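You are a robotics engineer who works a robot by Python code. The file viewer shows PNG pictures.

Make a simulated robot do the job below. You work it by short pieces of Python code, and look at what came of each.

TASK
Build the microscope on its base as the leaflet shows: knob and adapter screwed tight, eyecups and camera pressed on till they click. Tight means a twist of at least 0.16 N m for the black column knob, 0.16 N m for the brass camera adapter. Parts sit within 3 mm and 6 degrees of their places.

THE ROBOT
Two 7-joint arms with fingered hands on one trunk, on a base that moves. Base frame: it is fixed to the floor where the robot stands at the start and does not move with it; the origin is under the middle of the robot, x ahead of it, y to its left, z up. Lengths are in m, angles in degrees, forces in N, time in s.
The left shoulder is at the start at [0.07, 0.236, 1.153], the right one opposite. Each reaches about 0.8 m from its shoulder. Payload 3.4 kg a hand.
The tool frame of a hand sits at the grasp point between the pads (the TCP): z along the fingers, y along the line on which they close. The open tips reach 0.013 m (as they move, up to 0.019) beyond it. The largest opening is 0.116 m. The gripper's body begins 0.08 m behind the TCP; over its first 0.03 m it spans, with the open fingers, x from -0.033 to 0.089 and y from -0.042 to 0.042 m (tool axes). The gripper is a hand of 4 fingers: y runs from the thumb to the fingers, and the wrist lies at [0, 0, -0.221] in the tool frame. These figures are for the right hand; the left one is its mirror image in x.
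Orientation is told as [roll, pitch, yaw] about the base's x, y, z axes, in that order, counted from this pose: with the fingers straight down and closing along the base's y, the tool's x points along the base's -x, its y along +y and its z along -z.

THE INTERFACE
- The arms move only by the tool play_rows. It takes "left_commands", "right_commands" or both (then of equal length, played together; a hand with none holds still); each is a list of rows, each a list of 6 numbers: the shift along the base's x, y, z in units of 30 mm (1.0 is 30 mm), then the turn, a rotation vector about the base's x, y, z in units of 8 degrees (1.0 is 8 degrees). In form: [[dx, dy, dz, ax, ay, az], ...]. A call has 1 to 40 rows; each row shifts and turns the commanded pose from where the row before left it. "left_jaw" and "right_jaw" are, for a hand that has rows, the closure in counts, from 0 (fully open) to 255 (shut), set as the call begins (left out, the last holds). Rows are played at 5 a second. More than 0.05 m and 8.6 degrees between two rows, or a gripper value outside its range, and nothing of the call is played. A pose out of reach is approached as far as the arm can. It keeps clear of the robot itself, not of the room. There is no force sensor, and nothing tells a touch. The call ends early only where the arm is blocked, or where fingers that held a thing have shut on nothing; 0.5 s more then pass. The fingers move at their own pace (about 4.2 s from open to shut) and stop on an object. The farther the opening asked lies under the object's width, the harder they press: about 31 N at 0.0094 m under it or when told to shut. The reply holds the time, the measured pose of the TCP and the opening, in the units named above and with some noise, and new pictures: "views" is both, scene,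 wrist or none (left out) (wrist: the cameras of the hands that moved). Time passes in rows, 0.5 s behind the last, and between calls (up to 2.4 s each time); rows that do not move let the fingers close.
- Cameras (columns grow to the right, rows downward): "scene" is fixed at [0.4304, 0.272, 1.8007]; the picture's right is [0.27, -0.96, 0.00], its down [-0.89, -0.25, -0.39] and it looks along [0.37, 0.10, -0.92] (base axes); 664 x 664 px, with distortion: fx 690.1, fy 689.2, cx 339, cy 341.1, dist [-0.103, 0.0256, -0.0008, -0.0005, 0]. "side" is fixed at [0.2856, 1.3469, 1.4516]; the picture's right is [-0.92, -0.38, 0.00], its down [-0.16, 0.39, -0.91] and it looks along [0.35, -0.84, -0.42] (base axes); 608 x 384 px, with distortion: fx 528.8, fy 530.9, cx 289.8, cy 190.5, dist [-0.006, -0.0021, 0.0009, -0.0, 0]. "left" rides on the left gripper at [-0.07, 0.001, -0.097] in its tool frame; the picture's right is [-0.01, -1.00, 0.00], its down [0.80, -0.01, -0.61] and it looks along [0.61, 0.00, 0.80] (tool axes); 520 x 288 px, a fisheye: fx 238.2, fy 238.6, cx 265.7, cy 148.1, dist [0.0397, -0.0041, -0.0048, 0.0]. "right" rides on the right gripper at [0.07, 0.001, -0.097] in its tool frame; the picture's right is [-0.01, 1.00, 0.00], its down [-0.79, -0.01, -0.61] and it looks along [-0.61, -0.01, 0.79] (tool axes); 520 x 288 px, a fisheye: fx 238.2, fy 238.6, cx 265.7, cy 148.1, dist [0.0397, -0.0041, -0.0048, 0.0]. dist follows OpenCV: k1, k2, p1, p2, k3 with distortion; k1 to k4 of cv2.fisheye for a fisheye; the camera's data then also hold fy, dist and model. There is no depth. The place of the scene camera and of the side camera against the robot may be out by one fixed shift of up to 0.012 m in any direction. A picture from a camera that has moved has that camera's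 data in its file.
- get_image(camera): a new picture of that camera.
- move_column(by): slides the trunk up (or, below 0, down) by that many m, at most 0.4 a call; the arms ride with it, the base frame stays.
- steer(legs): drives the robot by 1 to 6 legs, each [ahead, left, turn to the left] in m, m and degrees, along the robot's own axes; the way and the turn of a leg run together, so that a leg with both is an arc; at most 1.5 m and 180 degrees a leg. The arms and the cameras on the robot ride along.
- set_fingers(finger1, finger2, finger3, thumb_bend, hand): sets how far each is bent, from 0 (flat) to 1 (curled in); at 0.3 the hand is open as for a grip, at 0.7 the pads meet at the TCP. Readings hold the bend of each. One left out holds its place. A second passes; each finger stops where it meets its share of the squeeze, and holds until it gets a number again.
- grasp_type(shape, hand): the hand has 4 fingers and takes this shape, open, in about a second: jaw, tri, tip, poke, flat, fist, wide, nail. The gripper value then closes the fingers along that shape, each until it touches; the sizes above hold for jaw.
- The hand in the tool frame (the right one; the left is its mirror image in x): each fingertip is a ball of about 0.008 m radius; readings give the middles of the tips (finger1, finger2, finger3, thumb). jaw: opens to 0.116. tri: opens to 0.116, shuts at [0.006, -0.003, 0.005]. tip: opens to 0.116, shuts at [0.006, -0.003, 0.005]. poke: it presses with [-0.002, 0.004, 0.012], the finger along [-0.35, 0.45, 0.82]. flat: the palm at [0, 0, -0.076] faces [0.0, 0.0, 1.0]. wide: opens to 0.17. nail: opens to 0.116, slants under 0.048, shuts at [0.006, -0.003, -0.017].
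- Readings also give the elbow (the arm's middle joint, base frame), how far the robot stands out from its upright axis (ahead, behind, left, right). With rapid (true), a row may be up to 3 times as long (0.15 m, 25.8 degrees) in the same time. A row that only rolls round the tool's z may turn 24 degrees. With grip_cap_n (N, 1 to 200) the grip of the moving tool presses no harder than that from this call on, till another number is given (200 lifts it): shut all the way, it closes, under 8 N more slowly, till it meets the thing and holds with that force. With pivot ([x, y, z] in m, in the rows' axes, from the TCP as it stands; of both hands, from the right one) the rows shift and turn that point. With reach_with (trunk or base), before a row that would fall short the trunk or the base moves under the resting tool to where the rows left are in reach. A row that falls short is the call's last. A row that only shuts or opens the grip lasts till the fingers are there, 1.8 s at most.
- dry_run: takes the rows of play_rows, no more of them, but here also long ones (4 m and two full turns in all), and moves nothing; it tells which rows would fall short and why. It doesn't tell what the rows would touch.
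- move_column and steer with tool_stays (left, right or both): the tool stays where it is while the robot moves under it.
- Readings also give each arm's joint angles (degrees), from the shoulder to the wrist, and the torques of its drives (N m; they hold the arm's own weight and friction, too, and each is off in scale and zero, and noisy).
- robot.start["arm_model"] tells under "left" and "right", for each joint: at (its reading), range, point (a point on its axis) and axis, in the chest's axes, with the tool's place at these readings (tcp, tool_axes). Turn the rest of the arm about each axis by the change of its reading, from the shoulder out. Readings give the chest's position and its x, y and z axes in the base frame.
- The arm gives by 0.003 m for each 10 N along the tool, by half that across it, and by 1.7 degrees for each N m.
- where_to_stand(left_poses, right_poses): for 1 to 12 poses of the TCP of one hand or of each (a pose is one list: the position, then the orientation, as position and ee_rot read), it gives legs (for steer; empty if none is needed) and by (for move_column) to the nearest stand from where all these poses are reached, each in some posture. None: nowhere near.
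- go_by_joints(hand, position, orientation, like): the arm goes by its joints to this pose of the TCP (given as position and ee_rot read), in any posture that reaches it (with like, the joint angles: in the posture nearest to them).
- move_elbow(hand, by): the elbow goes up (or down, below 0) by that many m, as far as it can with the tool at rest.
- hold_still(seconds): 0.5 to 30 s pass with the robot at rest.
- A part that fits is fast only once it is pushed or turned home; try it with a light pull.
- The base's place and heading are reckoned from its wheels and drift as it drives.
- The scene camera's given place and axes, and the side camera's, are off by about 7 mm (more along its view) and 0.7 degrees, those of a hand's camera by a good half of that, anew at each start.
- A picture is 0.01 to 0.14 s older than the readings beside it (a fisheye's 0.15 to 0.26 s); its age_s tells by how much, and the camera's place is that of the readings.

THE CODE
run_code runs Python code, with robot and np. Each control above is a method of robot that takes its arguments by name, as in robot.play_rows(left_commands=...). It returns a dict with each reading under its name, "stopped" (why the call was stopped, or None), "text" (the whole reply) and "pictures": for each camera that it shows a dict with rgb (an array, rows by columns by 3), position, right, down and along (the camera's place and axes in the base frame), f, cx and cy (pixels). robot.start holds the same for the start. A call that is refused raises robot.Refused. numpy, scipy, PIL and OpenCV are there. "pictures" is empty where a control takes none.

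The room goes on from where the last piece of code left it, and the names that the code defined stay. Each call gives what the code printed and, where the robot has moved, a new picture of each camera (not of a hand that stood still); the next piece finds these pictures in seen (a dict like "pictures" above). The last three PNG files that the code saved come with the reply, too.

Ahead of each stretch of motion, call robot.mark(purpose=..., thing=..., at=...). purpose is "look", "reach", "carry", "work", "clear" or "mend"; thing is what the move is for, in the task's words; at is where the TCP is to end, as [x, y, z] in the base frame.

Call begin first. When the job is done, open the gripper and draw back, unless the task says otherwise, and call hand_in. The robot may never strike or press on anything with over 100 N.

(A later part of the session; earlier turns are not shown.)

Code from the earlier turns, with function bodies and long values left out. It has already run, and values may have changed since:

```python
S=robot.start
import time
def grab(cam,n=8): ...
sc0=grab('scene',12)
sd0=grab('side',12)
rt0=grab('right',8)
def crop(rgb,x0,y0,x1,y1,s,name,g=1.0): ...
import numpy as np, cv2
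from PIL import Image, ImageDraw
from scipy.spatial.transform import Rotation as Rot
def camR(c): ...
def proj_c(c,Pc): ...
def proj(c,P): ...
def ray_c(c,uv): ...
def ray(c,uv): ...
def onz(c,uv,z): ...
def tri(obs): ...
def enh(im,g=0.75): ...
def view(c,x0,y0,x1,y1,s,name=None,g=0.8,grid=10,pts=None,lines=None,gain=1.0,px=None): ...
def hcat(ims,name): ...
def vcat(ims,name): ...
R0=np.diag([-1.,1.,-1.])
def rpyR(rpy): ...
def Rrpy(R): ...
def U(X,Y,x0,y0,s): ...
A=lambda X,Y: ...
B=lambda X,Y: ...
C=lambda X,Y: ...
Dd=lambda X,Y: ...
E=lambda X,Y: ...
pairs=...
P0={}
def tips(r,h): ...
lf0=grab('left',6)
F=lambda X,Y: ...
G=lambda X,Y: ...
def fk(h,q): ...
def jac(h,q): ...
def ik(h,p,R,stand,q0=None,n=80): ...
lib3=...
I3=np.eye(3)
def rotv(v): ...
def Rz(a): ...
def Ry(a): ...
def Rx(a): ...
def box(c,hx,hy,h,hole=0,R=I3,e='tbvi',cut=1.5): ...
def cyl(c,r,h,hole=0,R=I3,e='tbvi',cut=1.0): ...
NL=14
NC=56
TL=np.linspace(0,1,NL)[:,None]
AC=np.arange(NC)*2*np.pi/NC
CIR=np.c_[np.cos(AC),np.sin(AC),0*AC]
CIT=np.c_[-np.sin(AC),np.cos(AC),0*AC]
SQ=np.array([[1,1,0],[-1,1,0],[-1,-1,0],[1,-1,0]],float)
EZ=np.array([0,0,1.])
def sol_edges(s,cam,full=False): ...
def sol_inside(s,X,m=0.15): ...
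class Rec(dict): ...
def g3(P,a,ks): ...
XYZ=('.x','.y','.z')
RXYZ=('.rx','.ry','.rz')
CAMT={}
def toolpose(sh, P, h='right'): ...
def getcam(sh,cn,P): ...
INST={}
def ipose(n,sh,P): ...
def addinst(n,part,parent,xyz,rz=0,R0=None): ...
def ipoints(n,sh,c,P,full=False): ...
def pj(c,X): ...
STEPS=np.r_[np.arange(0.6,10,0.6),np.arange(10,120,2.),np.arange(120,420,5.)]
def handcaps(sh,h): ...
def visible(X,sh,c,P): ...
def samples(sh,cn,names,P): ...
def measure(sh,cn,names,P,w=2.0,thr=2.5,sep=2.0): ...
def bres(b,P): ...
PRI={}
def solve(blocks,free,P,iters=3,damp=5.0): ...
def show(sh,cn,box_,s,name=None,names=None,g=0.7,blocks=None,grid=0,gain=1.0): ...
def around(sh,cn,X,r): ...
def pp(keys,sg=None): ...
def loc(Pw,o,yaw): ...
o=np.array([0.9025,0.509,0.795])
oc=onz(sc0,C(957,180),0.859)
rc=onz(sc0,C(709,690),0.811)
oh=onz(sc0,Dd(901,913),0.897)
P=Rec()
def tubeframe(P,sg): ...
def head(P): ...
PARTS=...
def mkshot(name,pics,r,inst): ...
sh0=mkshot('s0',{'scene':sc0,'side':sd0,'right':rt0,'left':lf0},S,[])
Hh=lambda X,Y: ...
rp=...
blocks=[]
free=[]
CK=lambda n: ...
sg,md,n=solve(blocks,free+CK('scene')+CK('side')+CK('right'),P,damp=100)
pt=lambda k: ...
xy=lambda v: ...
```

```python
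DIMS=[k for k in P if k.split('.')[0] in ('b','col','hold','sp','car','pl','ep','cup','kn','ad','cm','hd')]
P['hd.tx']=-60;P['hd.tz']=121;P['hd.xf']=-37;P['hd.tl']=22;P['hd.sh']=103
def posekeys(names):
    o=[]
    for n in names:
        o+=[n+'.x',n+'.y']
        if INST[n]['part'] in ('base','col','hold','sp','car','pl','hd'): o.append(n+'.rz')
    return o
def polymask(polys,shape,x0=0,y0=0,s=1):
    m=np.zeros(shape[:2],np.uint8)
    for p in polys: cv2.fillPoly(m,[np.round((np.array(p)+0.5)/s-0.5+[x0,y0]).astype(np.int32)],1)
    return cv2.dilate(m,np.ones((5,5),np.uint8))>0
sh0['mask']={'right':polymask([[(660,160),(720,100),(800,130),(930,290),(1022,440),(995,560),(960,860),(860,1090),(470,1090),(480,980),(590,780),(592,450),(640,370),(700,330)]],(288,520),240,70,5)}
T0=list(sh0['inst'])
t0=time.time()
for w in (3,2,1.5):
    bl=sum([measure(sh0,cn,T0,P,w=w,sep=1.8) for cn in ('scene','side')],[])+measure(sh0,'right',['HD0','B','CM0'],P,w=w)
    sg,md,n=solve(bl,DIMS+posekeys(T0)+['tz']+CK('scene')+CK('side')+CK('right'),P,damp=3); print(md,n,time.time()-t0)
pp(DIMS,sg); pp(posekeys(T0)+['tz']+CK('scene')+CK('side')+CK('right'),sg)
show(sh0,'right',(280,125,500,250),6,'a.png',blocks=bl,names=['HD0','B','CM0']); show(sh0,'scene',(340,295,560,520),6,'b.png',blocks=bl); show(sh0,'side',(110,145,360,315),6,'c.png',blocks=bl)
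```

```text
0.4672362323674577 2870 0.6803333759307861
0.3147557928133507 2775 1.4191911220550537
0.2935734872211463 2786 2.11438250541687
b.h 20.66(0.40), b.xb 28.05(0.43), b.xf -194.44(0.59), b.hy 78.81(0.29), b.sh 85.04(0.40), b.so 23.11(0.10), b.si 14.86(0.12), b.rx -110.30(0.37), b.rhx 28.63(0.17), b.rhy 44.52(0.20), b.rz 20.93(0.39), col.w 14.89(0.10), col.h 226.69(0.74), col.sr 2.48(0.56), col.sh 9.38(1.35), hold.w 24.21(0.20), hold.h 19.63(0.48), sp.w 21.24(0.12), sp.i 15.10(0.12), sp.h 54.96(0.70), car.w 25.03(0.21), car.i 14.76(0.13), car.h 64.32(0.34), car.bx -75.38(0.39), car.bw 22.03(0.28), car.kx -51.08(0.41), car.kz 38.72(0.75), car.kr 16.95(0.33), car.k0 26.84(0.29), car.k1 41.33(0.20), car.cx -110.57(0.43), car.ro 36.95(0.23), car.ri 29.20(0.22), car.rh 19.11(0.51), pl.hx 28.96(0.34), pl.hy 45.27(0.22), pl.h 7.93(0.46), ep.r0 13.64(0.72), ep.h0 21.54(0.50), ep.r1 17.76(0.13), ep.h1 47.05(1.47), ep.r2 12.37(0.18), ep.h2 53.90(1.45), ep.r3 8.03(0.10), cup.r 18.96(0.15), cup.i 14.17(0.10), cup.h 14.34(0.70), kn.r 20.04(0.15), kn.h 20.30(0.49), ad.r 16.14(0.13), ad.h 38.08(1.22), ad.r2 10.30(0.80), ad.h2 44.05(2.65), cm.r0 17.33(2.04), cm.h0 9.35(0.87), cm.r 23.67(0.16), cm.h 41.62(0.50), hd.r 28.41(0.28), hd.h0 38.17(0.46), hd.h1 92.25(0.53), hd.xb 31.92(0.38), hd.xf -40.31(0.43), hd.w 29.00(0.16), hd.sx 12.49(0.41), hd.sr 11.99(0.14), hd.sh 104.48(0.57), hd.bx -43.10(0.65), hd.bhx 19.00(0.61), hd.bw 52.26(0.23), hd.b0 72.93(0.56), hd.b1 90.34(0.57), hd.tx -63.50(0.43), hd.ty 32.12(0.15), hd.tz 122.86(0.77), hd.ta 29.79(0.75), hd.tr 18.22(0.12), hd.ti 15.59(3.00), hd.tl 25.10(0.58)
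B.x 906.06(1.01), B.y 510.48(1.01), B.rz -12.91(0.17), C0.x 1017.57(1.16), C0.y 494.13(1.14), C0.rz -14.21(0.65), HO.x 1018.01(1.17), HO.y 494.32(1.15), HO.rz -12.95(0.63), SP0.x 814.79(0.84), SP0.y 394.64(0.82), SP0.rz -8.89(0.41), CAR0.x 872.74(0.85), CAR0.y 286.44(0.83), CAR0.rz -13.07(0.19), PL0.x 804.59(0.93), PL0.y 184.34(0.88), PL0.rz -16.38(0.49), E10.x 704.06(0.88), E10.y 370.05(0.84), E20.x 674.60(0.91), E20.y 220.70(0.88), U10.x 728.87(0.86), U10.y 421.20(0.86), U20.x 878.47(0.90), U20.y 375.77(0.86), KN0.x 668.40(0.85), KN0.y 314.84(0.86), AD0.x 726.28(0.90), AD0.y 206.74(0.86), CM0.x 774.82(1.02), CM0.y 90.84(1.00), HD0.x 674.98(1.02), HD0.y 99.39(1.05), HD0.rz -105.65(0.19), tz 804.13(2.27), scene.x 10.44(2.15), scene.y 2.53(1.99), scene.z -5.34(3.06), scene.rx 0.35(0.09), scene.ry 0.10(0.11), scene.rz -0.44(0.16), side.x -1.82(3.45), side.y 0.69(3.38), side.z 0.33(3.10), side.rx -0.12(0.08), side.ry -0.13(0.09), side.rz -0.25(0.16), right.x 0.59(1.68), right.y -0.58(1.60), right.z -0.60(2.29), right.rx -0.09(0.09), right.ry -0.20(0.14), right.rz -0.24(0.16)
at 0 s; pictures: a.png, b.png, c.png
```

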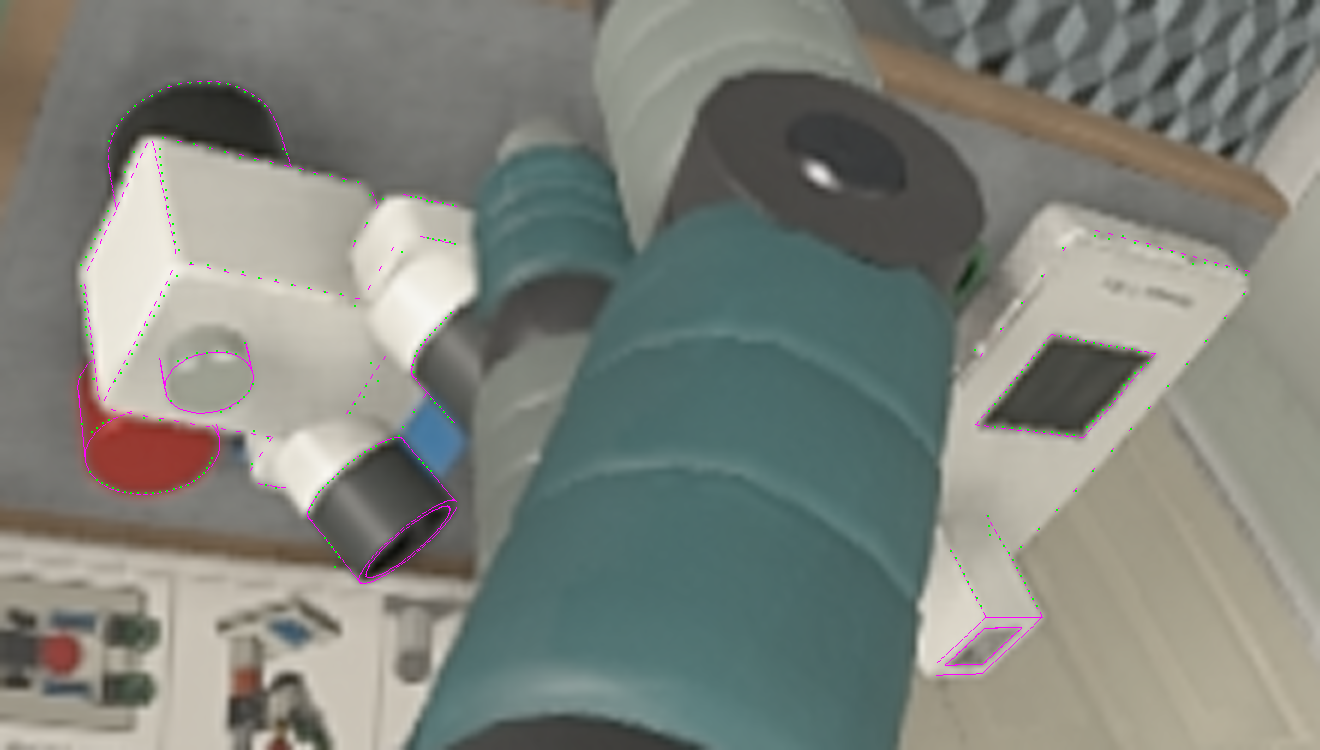

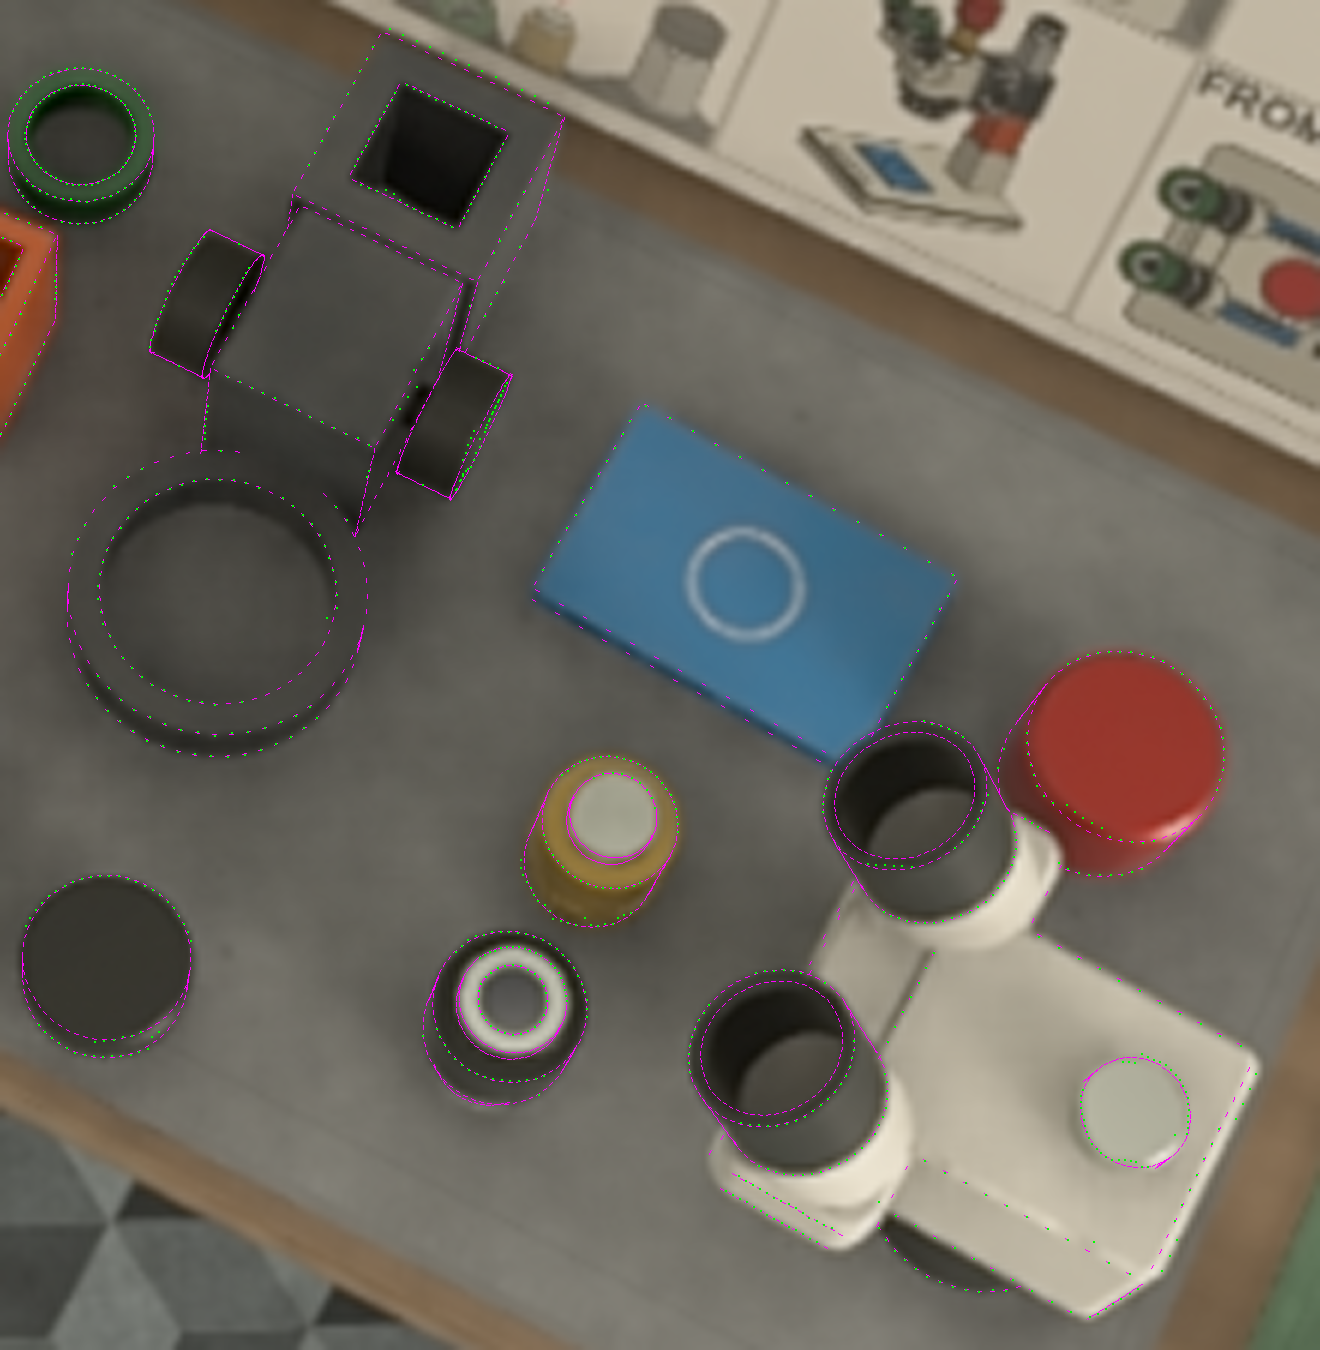

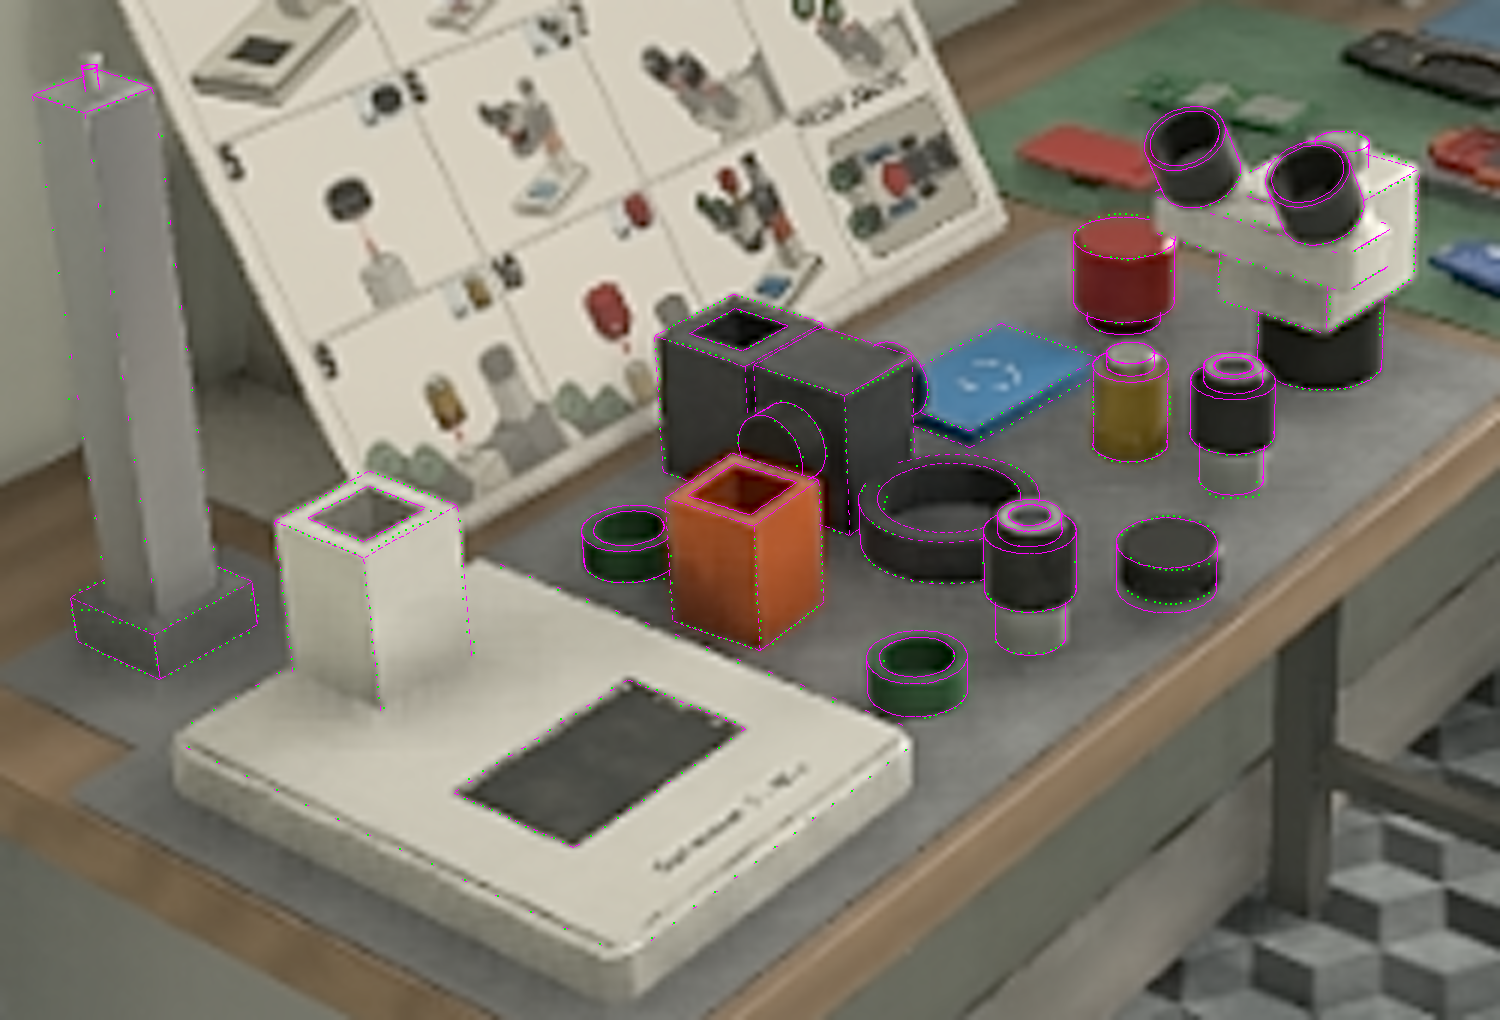

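```python
def toolR(al,th=0):
    # camera azimuth al; th>0: fingers lean away from the camera side (camera below)
    return Rz(al-180)@Ry(-th)@R0
poses={'pl':((805,184,815),74,0),'pl2':((799,535,836),77,0),'col':((1015,495,919),167,42),'colup':((1015,495,1020),167,42),'col2':((903,511,940),167,42),
'sp':((812,395,836),171,42),'sp2':((903,511,1110),167,42),'sp3':((903,511,921),167,42),'car':((873,286,855),167,0),'car2':((906,510,1130),167,0),'car3':((906,510,995),167,0),
'kn':((668,315,818),167,0),'kn2':((906,510,1070),167,0),'hd':((675,99,885),74,0),'hd2':((799,535,1060),167,0),'e1':((704,370,845),167,0),'e2':((675,221,845),167,0),'e3':((730,584,1080),167,30),'u2':((878,376,817),167,0),'ad':((726,207,830),167,0),'cm':((775,91,835),167,0),'cm2':((811,532,1100),167,0)}
for st in [(.43,.51,-5,1.29),(.40,.51,5,1.29),(.43,.48,-13,1.29),(.43,.51,-5,1.33)]:
    print(st); q=None
    for k,(p,al,th) in poses.items():
        q,e,mg,el=ik('right',np.array(p)/1000,toolR(al,th),st,q)
        if st==(.43,.51,-5,1.29) or e>1e-3 or mg<12: print('  ',k,q.round(0),round(e,4),round(mg),el.round(2))
L=[list(np.array(p)/1000)+list(Rrpy(toolR(al,th))) for k,(p,al,th) in poses.items() if k in('pl','pl2','col','sp','car2','kn','hd','e3','u2','cm','sp2','e2')]
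print(robot.where_to_stand(right_poses=[[float(x) for x in l] for l in L])['text'])
```

```text
(0.43, 0.51, -5, 1.29)
   pl [ 40.  58. -74.  98.  60. -67.  53.] 0.0 46 [0.57 0.04 1.17]
   pl2 [ 53.   4. -91.  80.  54. -81.  87.] 0.0 27 [0.7  0.26 1.12]
   col [ 61.  -0. -90.  66.  20. -73.  -2.] 0.0 23 [0.72 0.28 1.16]
   colup [ 73.   4. -89.  78.  32. -82.  -3.] 0.0 27 [0.74 0.25 1.21]
   col2 [ 62.   6. -98.  94.  21. -91.  13.] 0.0 24 [0.72 0.25 1.16]
   sp [ 29.  33. -88. 110. -12. -80.   4.] 0.0 34 [0.59 0.13 1.08]
   sp2 [ 105.    4. -105.  105.   62.  -87.   22.] 0.0 27 [0.74 0.25 1.36]
   sp3 [  62.    5. -100.   91.   20.  -88.   14.] 0.0 27 [0.72 0.25 1.16]
   car [ 59.  41. -86.  89.  66. -73. -30.] 0.0 42 [0.66 0.09 1.17]
   car2 [103.   4. -97.  73. 105. -89. -14.] 0.0 26 [0.74 0.25 1.35]
   car3 [ 84.   4. -96.  73.  87. -82. -13.] 0.0 27 [0.75 0.25 1.26]
   kn [ 38.  56. -91. 125.  39. -73.  -4.] 0.0 19 [0.57 0.05 1.15]
   kn2 [ 95.   5. -96.  75.  96. -86. -13.] 0.0 28 [0.75 0.25 1.31]
   hd [ 47.  96. -88. 125.  67. -55.  48.] 0.0 19 [ 0.45 -0.01  1.29]
   hd2 [ 97.   7. -98.  99.  96. -82.   9.] 0.0 30 [0.75 0.24 1.32]
   e1 [ 50.  43. -96. 121.  47. -78.   2.] 0.0 23 [0.63 0.09 1.15]
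   e2 [ 36.  75. -84. 129.  48. -65. -19.] 0.0 15 [0.51 0.01 1.21]
   e3 [ 112.  -15. -101.  112.   82.  -88.   45.] 0.0 8 [0.72 0.34 1.38]
   u2 [ 58.  24. -92.  78.  64. -70. -23.] 0.0 45 [0.69 0.16 1.15]
   ad [ 41.  69. -83. 117.  54. -64. -26.] 0.0 27 [0.54 0.02 1.2 ]
   cm [ 40.  73. -75.  99.  70. -61. -52.] 0.0 45 [0.53 0.01 1.21]
   cm2 [103.   8. -97.  96. 102. -84.   5.] 0.0 31 [0.74 0.24 1.35]
(0.4, 0.51, 5, 1.29)
(0.43, 0.48, -13, 1.29)
   pl2 [ 51. -13. -91.  63.  52. -80.  79.] 0.0 10 [0.66 0.27 1.13]
   col [ 58. -21. -87.  42.  17. -65. -10.] 0.0 2 [0.67 0.31 1.16]
   colup [ 72. -15. -88.  59.  30. -77. -10.] 0.0 8 [0.7  0.28 1.21]
   car2 [101. -16. -93.  52. 102. -92. -22.] 0.0 7 [0.71 0.28 1.34]
   car3 [ 81. -16. -93.  51.  83. -85. -22.] 0.0 7 [0.71 0.28 1.25]
   kn2 [ 92. -15. -93.  54.  94. -88. -21.] 0.0 8 [0.71 0.27 1.3 ]
   e3 [104. -23. -97. 100.  76. -92.  36.] 0.0217 0 [0.7  0.31 1.35]
(0.43, 0.51, -5, 1.33)
   e3 [ 101.  -16. -104.  111.   73.  -91.   46.] 0.0 7 [0.74 0.35 1.37]
legs: [[0.45, 0.525, 0.0]]
by: 0.1
at 0 s; pictures: scene, side
```

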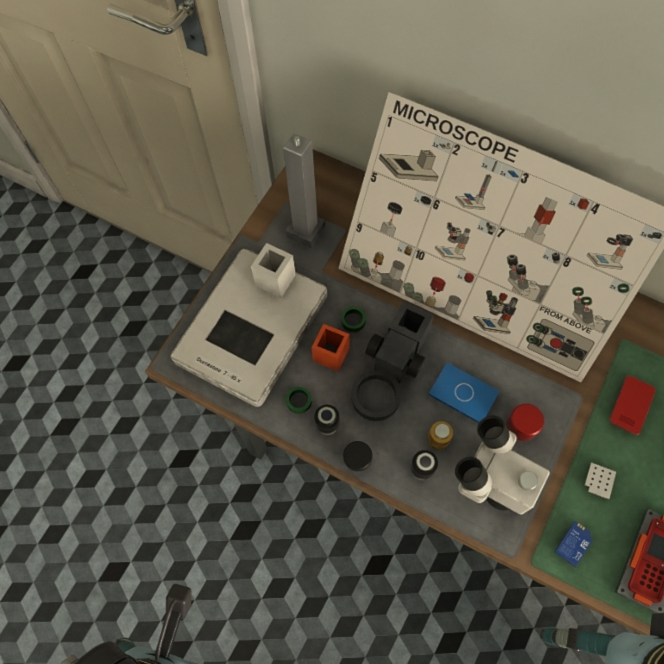

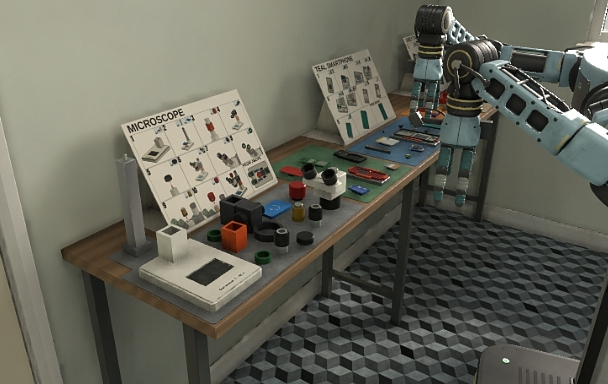

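```python
st=(.425,.535,0,1.294); q=None
for k,(p,al,th) in poses.items():
    q,e,mg,el=ik('right',np.array(p)/1000,toolR(al,th),st,q); print(k,round(e,4),round(mg),end='; ')
robot.mark(purpose='reach',thing='blue stage plate',at=[0.805,0.184,0.816])
r=robot.move_column(by=0.14); print(r['stopped'],r['right_position'],r['left_position'])
r=robot.steer(legs=[[0.425,0.535,0]]); print(r['text'])
```

```text
pl 0.0 45; pl2 0.0 35; col 0.0 35; colup 0.0 32; col2 0.0 24; sp 0.0 30; sp2 0.0 27; sp3 0.0 26; car 0.0 45; car2 0.0 27; car3 0.0 34; kn 0.0 17; kn2 0.0 30; hd 0.0 21; hd2 0.0 33; e1 0.0 19; e2 0.0 15; e3 0.0 16; u2 0.0 47; ad 0.0 26; cm 0.0 46; cm2 0.0 31; None [0.4624, 0.0107, 1.2092] [0.3436, 0.4195, 1.1947]
t: 6.0
left_position: [0.7692, 0.9557, 1.1944]
left_ee_rot: [-0.2, 0.1, -0.2]
left_width: 0.1158
left_shape: jaw
left_bend: [0.3, 0.3, 0.3, 0.3]
left_fingertips: [[-0.0194, 0.0655, 0.0047], [0.0189, 0.0665, 0.005], [0.0197, -0.0656, 0.0042], [-0.0191, -0.0653, 0.0044]]
left_joint angles: [-28.8, 84.6, 55.5, 117.9, 98.6, -115.6, 116.2]
left_joint torques: [5.37, 7.19, 4.9, -0.59, 0.13, 0.02, -0.04]
left_elbow: [0.5071, 1.0479, 1.2836]
right_position: [0.8863, 0.5466, 1.2078]
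right_ee_rot: [-0.3, 0.2, -0.2]
right_width: 0.116
right_shape: jaw
right_bend: [0.3, 0.3, 0.3, 0.3]
right_fingertips: [[0.0196, 0.0663, 0.0058], [-0.0193, 0.0661, 0.0043], [-0.0193, -0.0662, 0.0053], [0.0194, -0.0657, 0.0045]]
right_joint angles: [89.5, 7.2, -64.0, 80.3, 84.8, -115.5, -18.2]
right_joint torques: [13.23, -0.36, 6.51, 0.15, 0.1, -0.16, 0.09]
right_elbow: [0.7701, 0.2885, 1.3038]
trunk travel left (down, up): [-0.8, 0.14]
robot x, y, heading: [0.4212, 0.5364, -0.3]
stands out: [0.508, 0.263, 0.578, 0.311]
chest position: [0.4283, 0.5419, 1.2932]
chest axes: [[1.0, -0.0032, -0.004], [0.0032, 1.0, -0.0037], [0.004, 0.0037, 1.0]]
at 6 s; pictures: scene, right, left, side
```

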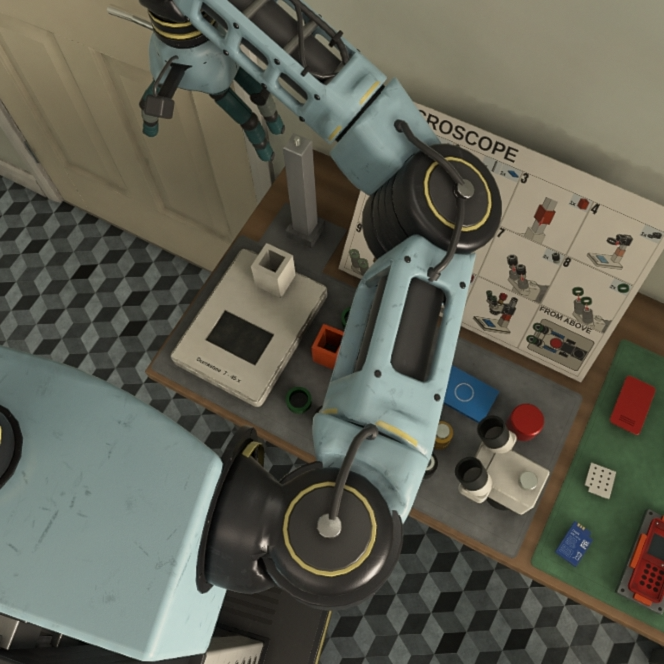

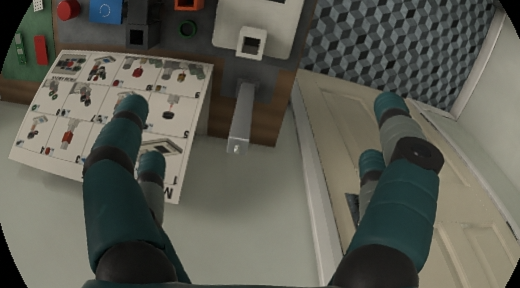

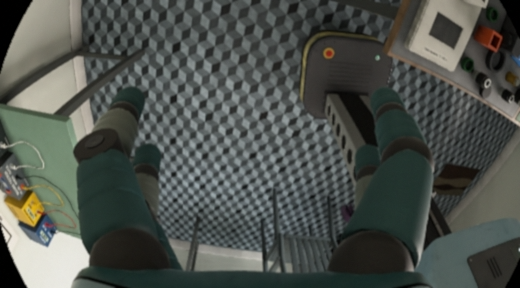

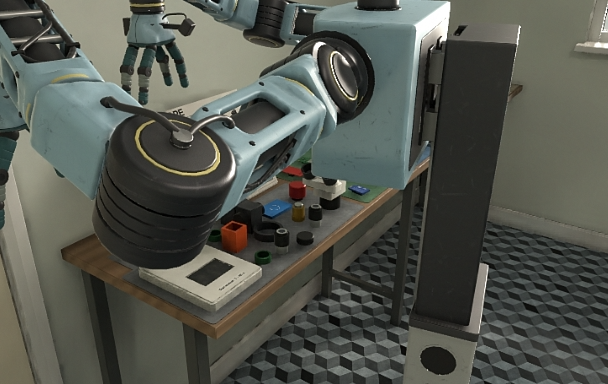

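```python
rs=[]
for i in range(4):
    r=robot.hold_still(seconds=0.5); p=robot.get_image(camera='right')['pictures']['right']; rs.append((r,p))
    print(r['t'],r['right_position'],r['right_ee_rot'],p['position'],p['along'],p['right'],r['right_joint torques'],r['right_joint angles'],r['robot x, y, heading'])
st=(.428,.542,0,1.293)
def frame(z,x):
    z=np.array(z,float); z/=np.linalg.norm(z); x=np.array(x,float); x-=z*(x@z); x/=np.linalg.norm(x); return np.c_[x,np.cross(z,x),z]
for az,el_,p,camside in [(-62,5,(0.84,0.76,0.975),'far'),(-62,0,(0.84,0.76,0.975),'far'),(-70,20,(0.82,0.76,1.02),'top')]:
    z=Rz(az)@Ry(-el_)@[1,0,0]; R=frame(z,-(Rz(az+90)@[1,0,0]) if camside=='far' else [0,0,-1])
    for q0 in ([0,5,25,75,90,90,0],[0,5,25,75,-90,90,0],[0,5,25,75,90,-90,0],[0,5,25,75,-90,-90,0]):
        q,e,mg,el=ik('left',p,R,st,q0); print(camside,q.round(0),round(e,4),round(mg),el.round(3))
```

```text
6.5 [0.8846, 0.5454, 1.208] [-0.3, 0.2, -0.2] [0.8161 0.5473 1.3048] [ 0.604  -0.0104 -0.797 ] [ 0.0108  0.9999 -0.0048] [13.4, -0.99, 6.28, 0.23, 0.06, -0.15, 0.1] [89.6, 6.7, -64.2, 79.5, 84.6, -115.4, -18.5] [0.4209, 0.5359, -0.3]
7.0 [0.8845, 0.5452, 1.2079] [-0.2, 0.1, -0.2] [0.8148 0.5465 1.3068] [ 0.6037 -0.0091 -0.7972] [ 0.0121  0.9999 -0.0022] [13.4, -1.44, 5.87, -0.15, 0.02, -0.12, 0.05] [89.6, 6.8, -64.1, 79.7, 84.6, -115.4, -18.4] [0.4209, 0.5359, -0.3]
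7.5 [0.8845, 0.5453, 1.208] [-0.2, 0.1, -0.2] [0.8148 0.5466 1.3069] [ 0.6039 -0.0091 -0.7971] [ 0.012   0.9999 -0.0023] [13.31, -1.1, 6.09, -0.37, 0.08, -0.11, 0.08] [89.6, 6.9, -64.1, 79.7, 84.6, -115.4, -18.4] [0.4209, 0.5359, -0.3]
8.0 [0.8845, 0.5455, 1.2079] [-0.3, 0.1, -0.2] [0.8149 0.5468 1.3068] [ 0.6038 -0.0092 -0.7972] [ 0.0119  0.9999 -0.0024] [13.08, -0.78, 6.27, 0.03, 0.1, -0.13, 0.07] [89.6, 6.9, -64.1, 79.7, 84.6, -115.4, -18.4] [0.4209, 0.5359, -0.3]
far [ 170.  -23.  -12.    2.   11.  115. -153.] 1.0992 0 [0.511 0.662 1.543]
far [ -16.   21.   12.   89.  -57.   76. -104.] 0.0 39 [0.454 0.882 1.043]
far [-14.  14.  19.  89. 114. -82.  80.] 0.0 33 [0.46  0.852 1.032]
far [  52.   69. -111.   89. -143.  -65.   17.] 0.0 21 [0.585 1.023 1.211]
far [ -17.   53.  -14.   93.  -21.   54. -122.] 0.0 49 [0.472 0.991 1.124]
far [-17.  22.  14.  93. -62.  74. -99.] 0.0 41 [0.448 0.885 1.046]
far [-15.  16.  18.  93. 111. -79.  84.] 0.0 36 [0.453 0.86  1.035]
far [  55.   73. -112.   93. -145.  -58.   20.] 0.0 19 [0.577 1.029 1.224]
top [ 84.  19. 147.  85.  92. 115.  90.] 0.153 0 [0.744 0.882 1.246]
top [  1.  60. -41.  84.   6.  75. 131.] 0.0 40 [0.52  1.003 1.14 ]
top [-10.  14.  18.  84. 127. -93. -11.] 0.0 22 [0.475 0.852 1.03 ]
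top [  51.   66. -110.   84. -145.  -83.  -69.] 0.0 19 [0.595 1.015 1.201]
at 8 s; pictures: scene, side
```

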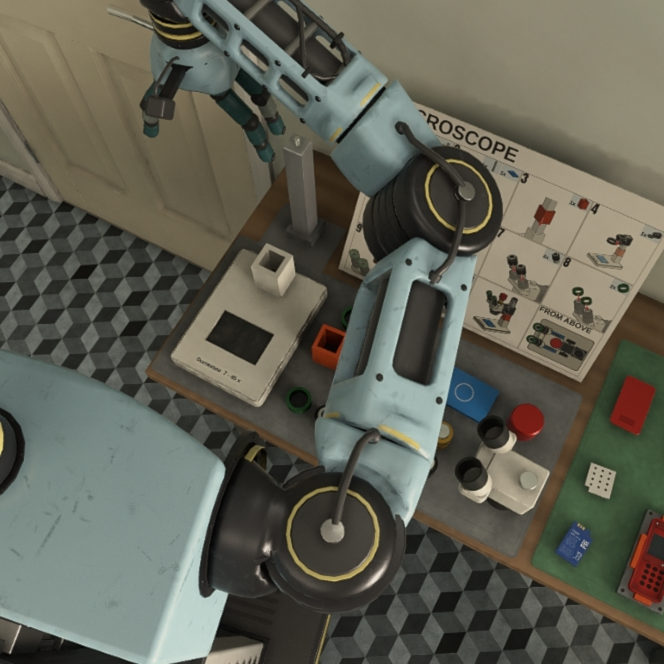

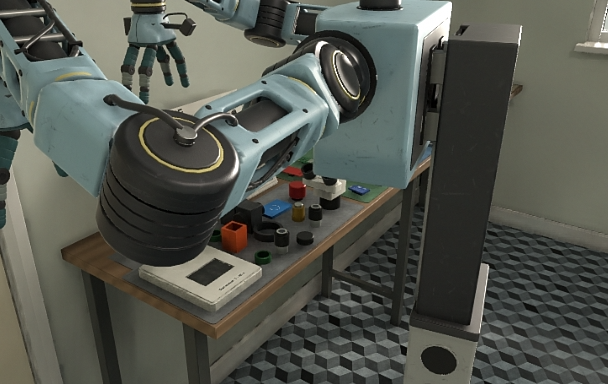

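```python
SHOTS={'s0':sh0}
CUR=list(T0)
def grab(cam,n=4):
    acc=None
    for i in range(n):
        p=robot.get_image(camera=cam)['pictures'][cam]
        acc=p['rgb'].astype(np.float32) if acc is None else acc+p['rgb']
    q=dict(p); q['rgbf']=acc/n; q['rgb']=np.clip(acc/n+0.5,0,255).astype(np.uint8)
    return q
# nominal camera-in-tool
Rn=[rpyR(r_['right_ee_rot']).T@camR(p_) for r_,p_ in rs[1:]]+[CAMT['right'][0]]
CAMT['right']=(Rot.from_matrix(Rn).mean().as_matrix(),np.array([70,1,-97.]))
CAMT['left']=(CAMT['left'][0],np.array([-70,1,-97.]))
def tool_from_cam(c,h):
    R=camR(c)@CAMT[h][0].T; return R,c['position']*1000-R@CAMT[h][1]
def shot(r,cams=('scene','side','right','left'),n=4):
    name='s%d'%len(SHOTS); sh=mkshot(name,{c:grab(c,n) for c in cams},r,CUR); sh['read']=dict(sh['tool'])
    for h in ('right','left'):
        if h in cams:
            sh['tool'][h]=tool_from_cam(sh['pics'][h],h)
        for k in XYZ: PRI[name+h[0]+k]=(0,0.6)
        for k in RXYZ: PRI[name+h[0]+k]=(0,0.1)
    SHOTS[name]=sh
    R,t=sh['tool']['right']; print(name,'tool',t.round(1),Rrpy(R).round(2),'read-cam',(sh['read']['right'][1]-t).round(1),np.degrees(Rot.from_matrix(sh['read']['right'][0]@R.T).as_rotvec()).round(2))
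    return sh
sh1=shot(rs[-1][0])
z=Rz(-62)@[1,0,0]; RL=frame(z,-(Rz(28)@[1,0,0])); pL=[0.84,0.765,0.985]
q,e,mg,el=ik('left',pL,RL,st,[-15,16,18,93,111,-79,84]); print(q,el)
qa=np.array(rs[-1][0]['left_joint angles'])
for s in (.25,.5,.75): print(fk('left',qa+(q-qa)*s)[0]+[.428,.542,1.293])
robot.mark(purpose='look',thing='microscope base (free the side camera and stand by)',at=pL)
r=robot.go_by_joints(hand='left',position=pL,orientation=[float(x) for x in Rrpy(RL)],like=[float(x) for x in q]); print(r['text'])
```

```text
s1 tool [ 884.6  545.3 1209.6] [-0.18  0.15 -0.2 ] read-cam [-0.1  0.2 -1.7] [-0.12 -0.05 -0.  ]
[-15.7854  16.716   19.1085  95.0183 111.584  -78.7836  85.1827] [0.4515 0.8643 1.0369]
[0.7716 0.947  1.1268]
[0.7856 0.9099 1.0632]
[0.809  0.8487 1.0135]
t: 10.9
left_position: [0.8407, 0.7655, 0.984]
left_ee_rot: [-89.9, 0.0, 28.2]
left_width: 0.1158
left_shape: jaw
left_bend: [0.3, 0.3, 0.3, 0.3]
left_fingertips: [[-0.0194, 0.0655, 0.0047], [0.0189, 0.0665, 0.005], [0.0197, -0.0656, 0.0042], [-0.0191, -0.0653, 0.0044]]
left_joint angles: [-16.0, 17.3, 19.5, 95.1, 112.1, -78.8, 85.2]
left_joint torques: [3.47, 3.44, 1.83, 5.7, 0.83, 0.02, -0.05]
left_elbow: [0.4503, 0.8625, 1.0388]
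right_position: [0.8845, 0.5455, 1.2079]
right_ee_rot: [-0.3, 0.1, -0.2]
right_width: 0.116
right_shape: jaw
right_bend: [0.3, 0.3, 0.3, 0.3]
right_fingertips: [[0.0196, 0.0663, 0.0058], [-0.0193, 0.0661, 0.0043], [-0.0193, -0.0662, 0.0053], [0.0194, -0.0657, 0.0045]]
right_joint angles: [89.7, 6.7, -64.2, 79.5, 84.6, -115.4, -18.5]
right_joint torques: [13.06, -0.81, 6.09, 0.15, 0.11, -0.13, 0.04]
right_elbow: [0.7647, 0.2966, 1.3029]
trunk travel left (down, up): [-0.8, 0.14]
robot x, y, heading: [0.4209, 0.5359, -0.3]
stands out: [0.507, 0.263, 0.475, 0.312]
chest position: [0.4267, 0.5371, 1.2932]
chest axes: [[1.0, -0.0031, -0.0022], [0.0031, 1.0, -0.0011], [0.0022, 0.0011, 1.0]]
at 11 s; pictures: scene, left, side
```

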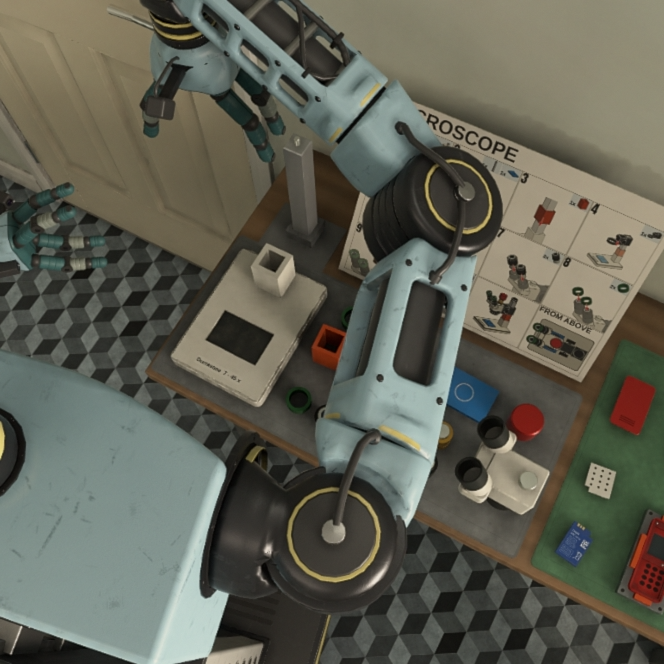

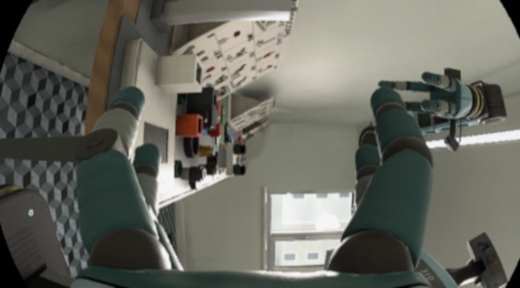

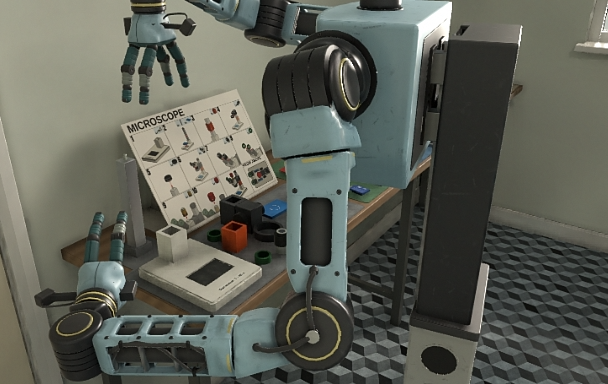

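```python
def handcaps(sh,h):
    key='caps'+h
    if key in sh: return sh[key]
    R,t=sh['tool'][h]; r=sh['r']; out=[]; sx=1 if h=='right' else -1
    def line(a,b,r0,r1,n):
        for s in np.linspace(0,1,n): out.append((np.array(a)*(1-s)+np.array(b)*s,r0*(1-s)+r1*s))
    W=lambda v:R@np.array(v,float)+t
    for tp in np.array(r[h+'_fingertips'])*1000:
        sg=np.sign(tp[1]); bx=19*np.sign(tp[0]); b=np.array([bx,sg*31,-80]); my=0.55*abs(tp[1])+21
        m=np.array([(bx+tp[0])/2,sg*my,-37])
        line(W(b),W(m),11.5,11.5,8); line(W(m),W(tp),11.5,10,9)
    for y in (-14,14): line(W([0,y,-108]),W([0,y*0.5,-130]),34,34,2)
    line(W([0,0,-150]),W([0,0,-221]),38,48,4); out.append((W([sx*76,0,-105]),19)); line(W([sx*30,0,-110]),W([sx*70,0,-108]),9,9,5)
    el=np.array(r[h+'_elbow'])*1000; shd=np.array(r['chest position'])*1000+[68,-sx*237,0]
    line(W([0,0,-221]),el,48,62,12); line(el,shd,62,66,10)
    sh[key]=out; return out
sh2=shot(r)
def showcaps(sh,cn,I,s,x0=0,y0=0):
    c=getcam(sh,cn,P); D=ImageDraw.Draw(I); H,W=c['rgb'].shape[:2]
    uv=np.stack(np.meshgrid(np.arange(W),np.arange(H)),-1).reshape(-1,2); d=ray_c(c,uv)@c['R'].T; m=np.zeros(len(d),bool)
    for h in sh['tool']:
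        for q,rr in handcaps(sh,h):
            w=q-c['t']
            if np.linalg.norm(w)<rr+12: continue
            a=d@w; m|=(a>0)&(w@w-a*a<rr*rr)
    cs,_=cv2.findContours(m.reshape(H,W).astype(np.uint8),cv2.RETR_LIST,cv2.CHAIN_APPROX_NONE)
    for k in cs:
        if len(k)>1: D.line([tuple((p[0]-[x0,y0]+0.5)*s) for p in k],fill=(255,255,0))
    return I
showcaps(sh2,'right',show(sh2,'right',(0,0,520,288),3),3).save('a.png')
showcaps(sh2,'left',show(sh2,'left',(0,0,520,288),3),3).save('b.png')
c=getcam(sh2,'scene',P); c2=getcam(sh2,'side',P); TP=np.r_[tips(r,'left'),tips(r,'right')]
hcat([view(c,0,0,290,290,3.5,pts=TP),view(c2,70,0,210,250,4,pts=TP)],'c.png')
```

```text
s2 tool [ 884.6  545.2 1209.6] [-0.19  0.15 -0.2 ] read-cam [-0.1  0.3 -1.7] [-0.11 -0.05  0.  ]
at 11 s; pictures: a.png, b.png, c.png
```

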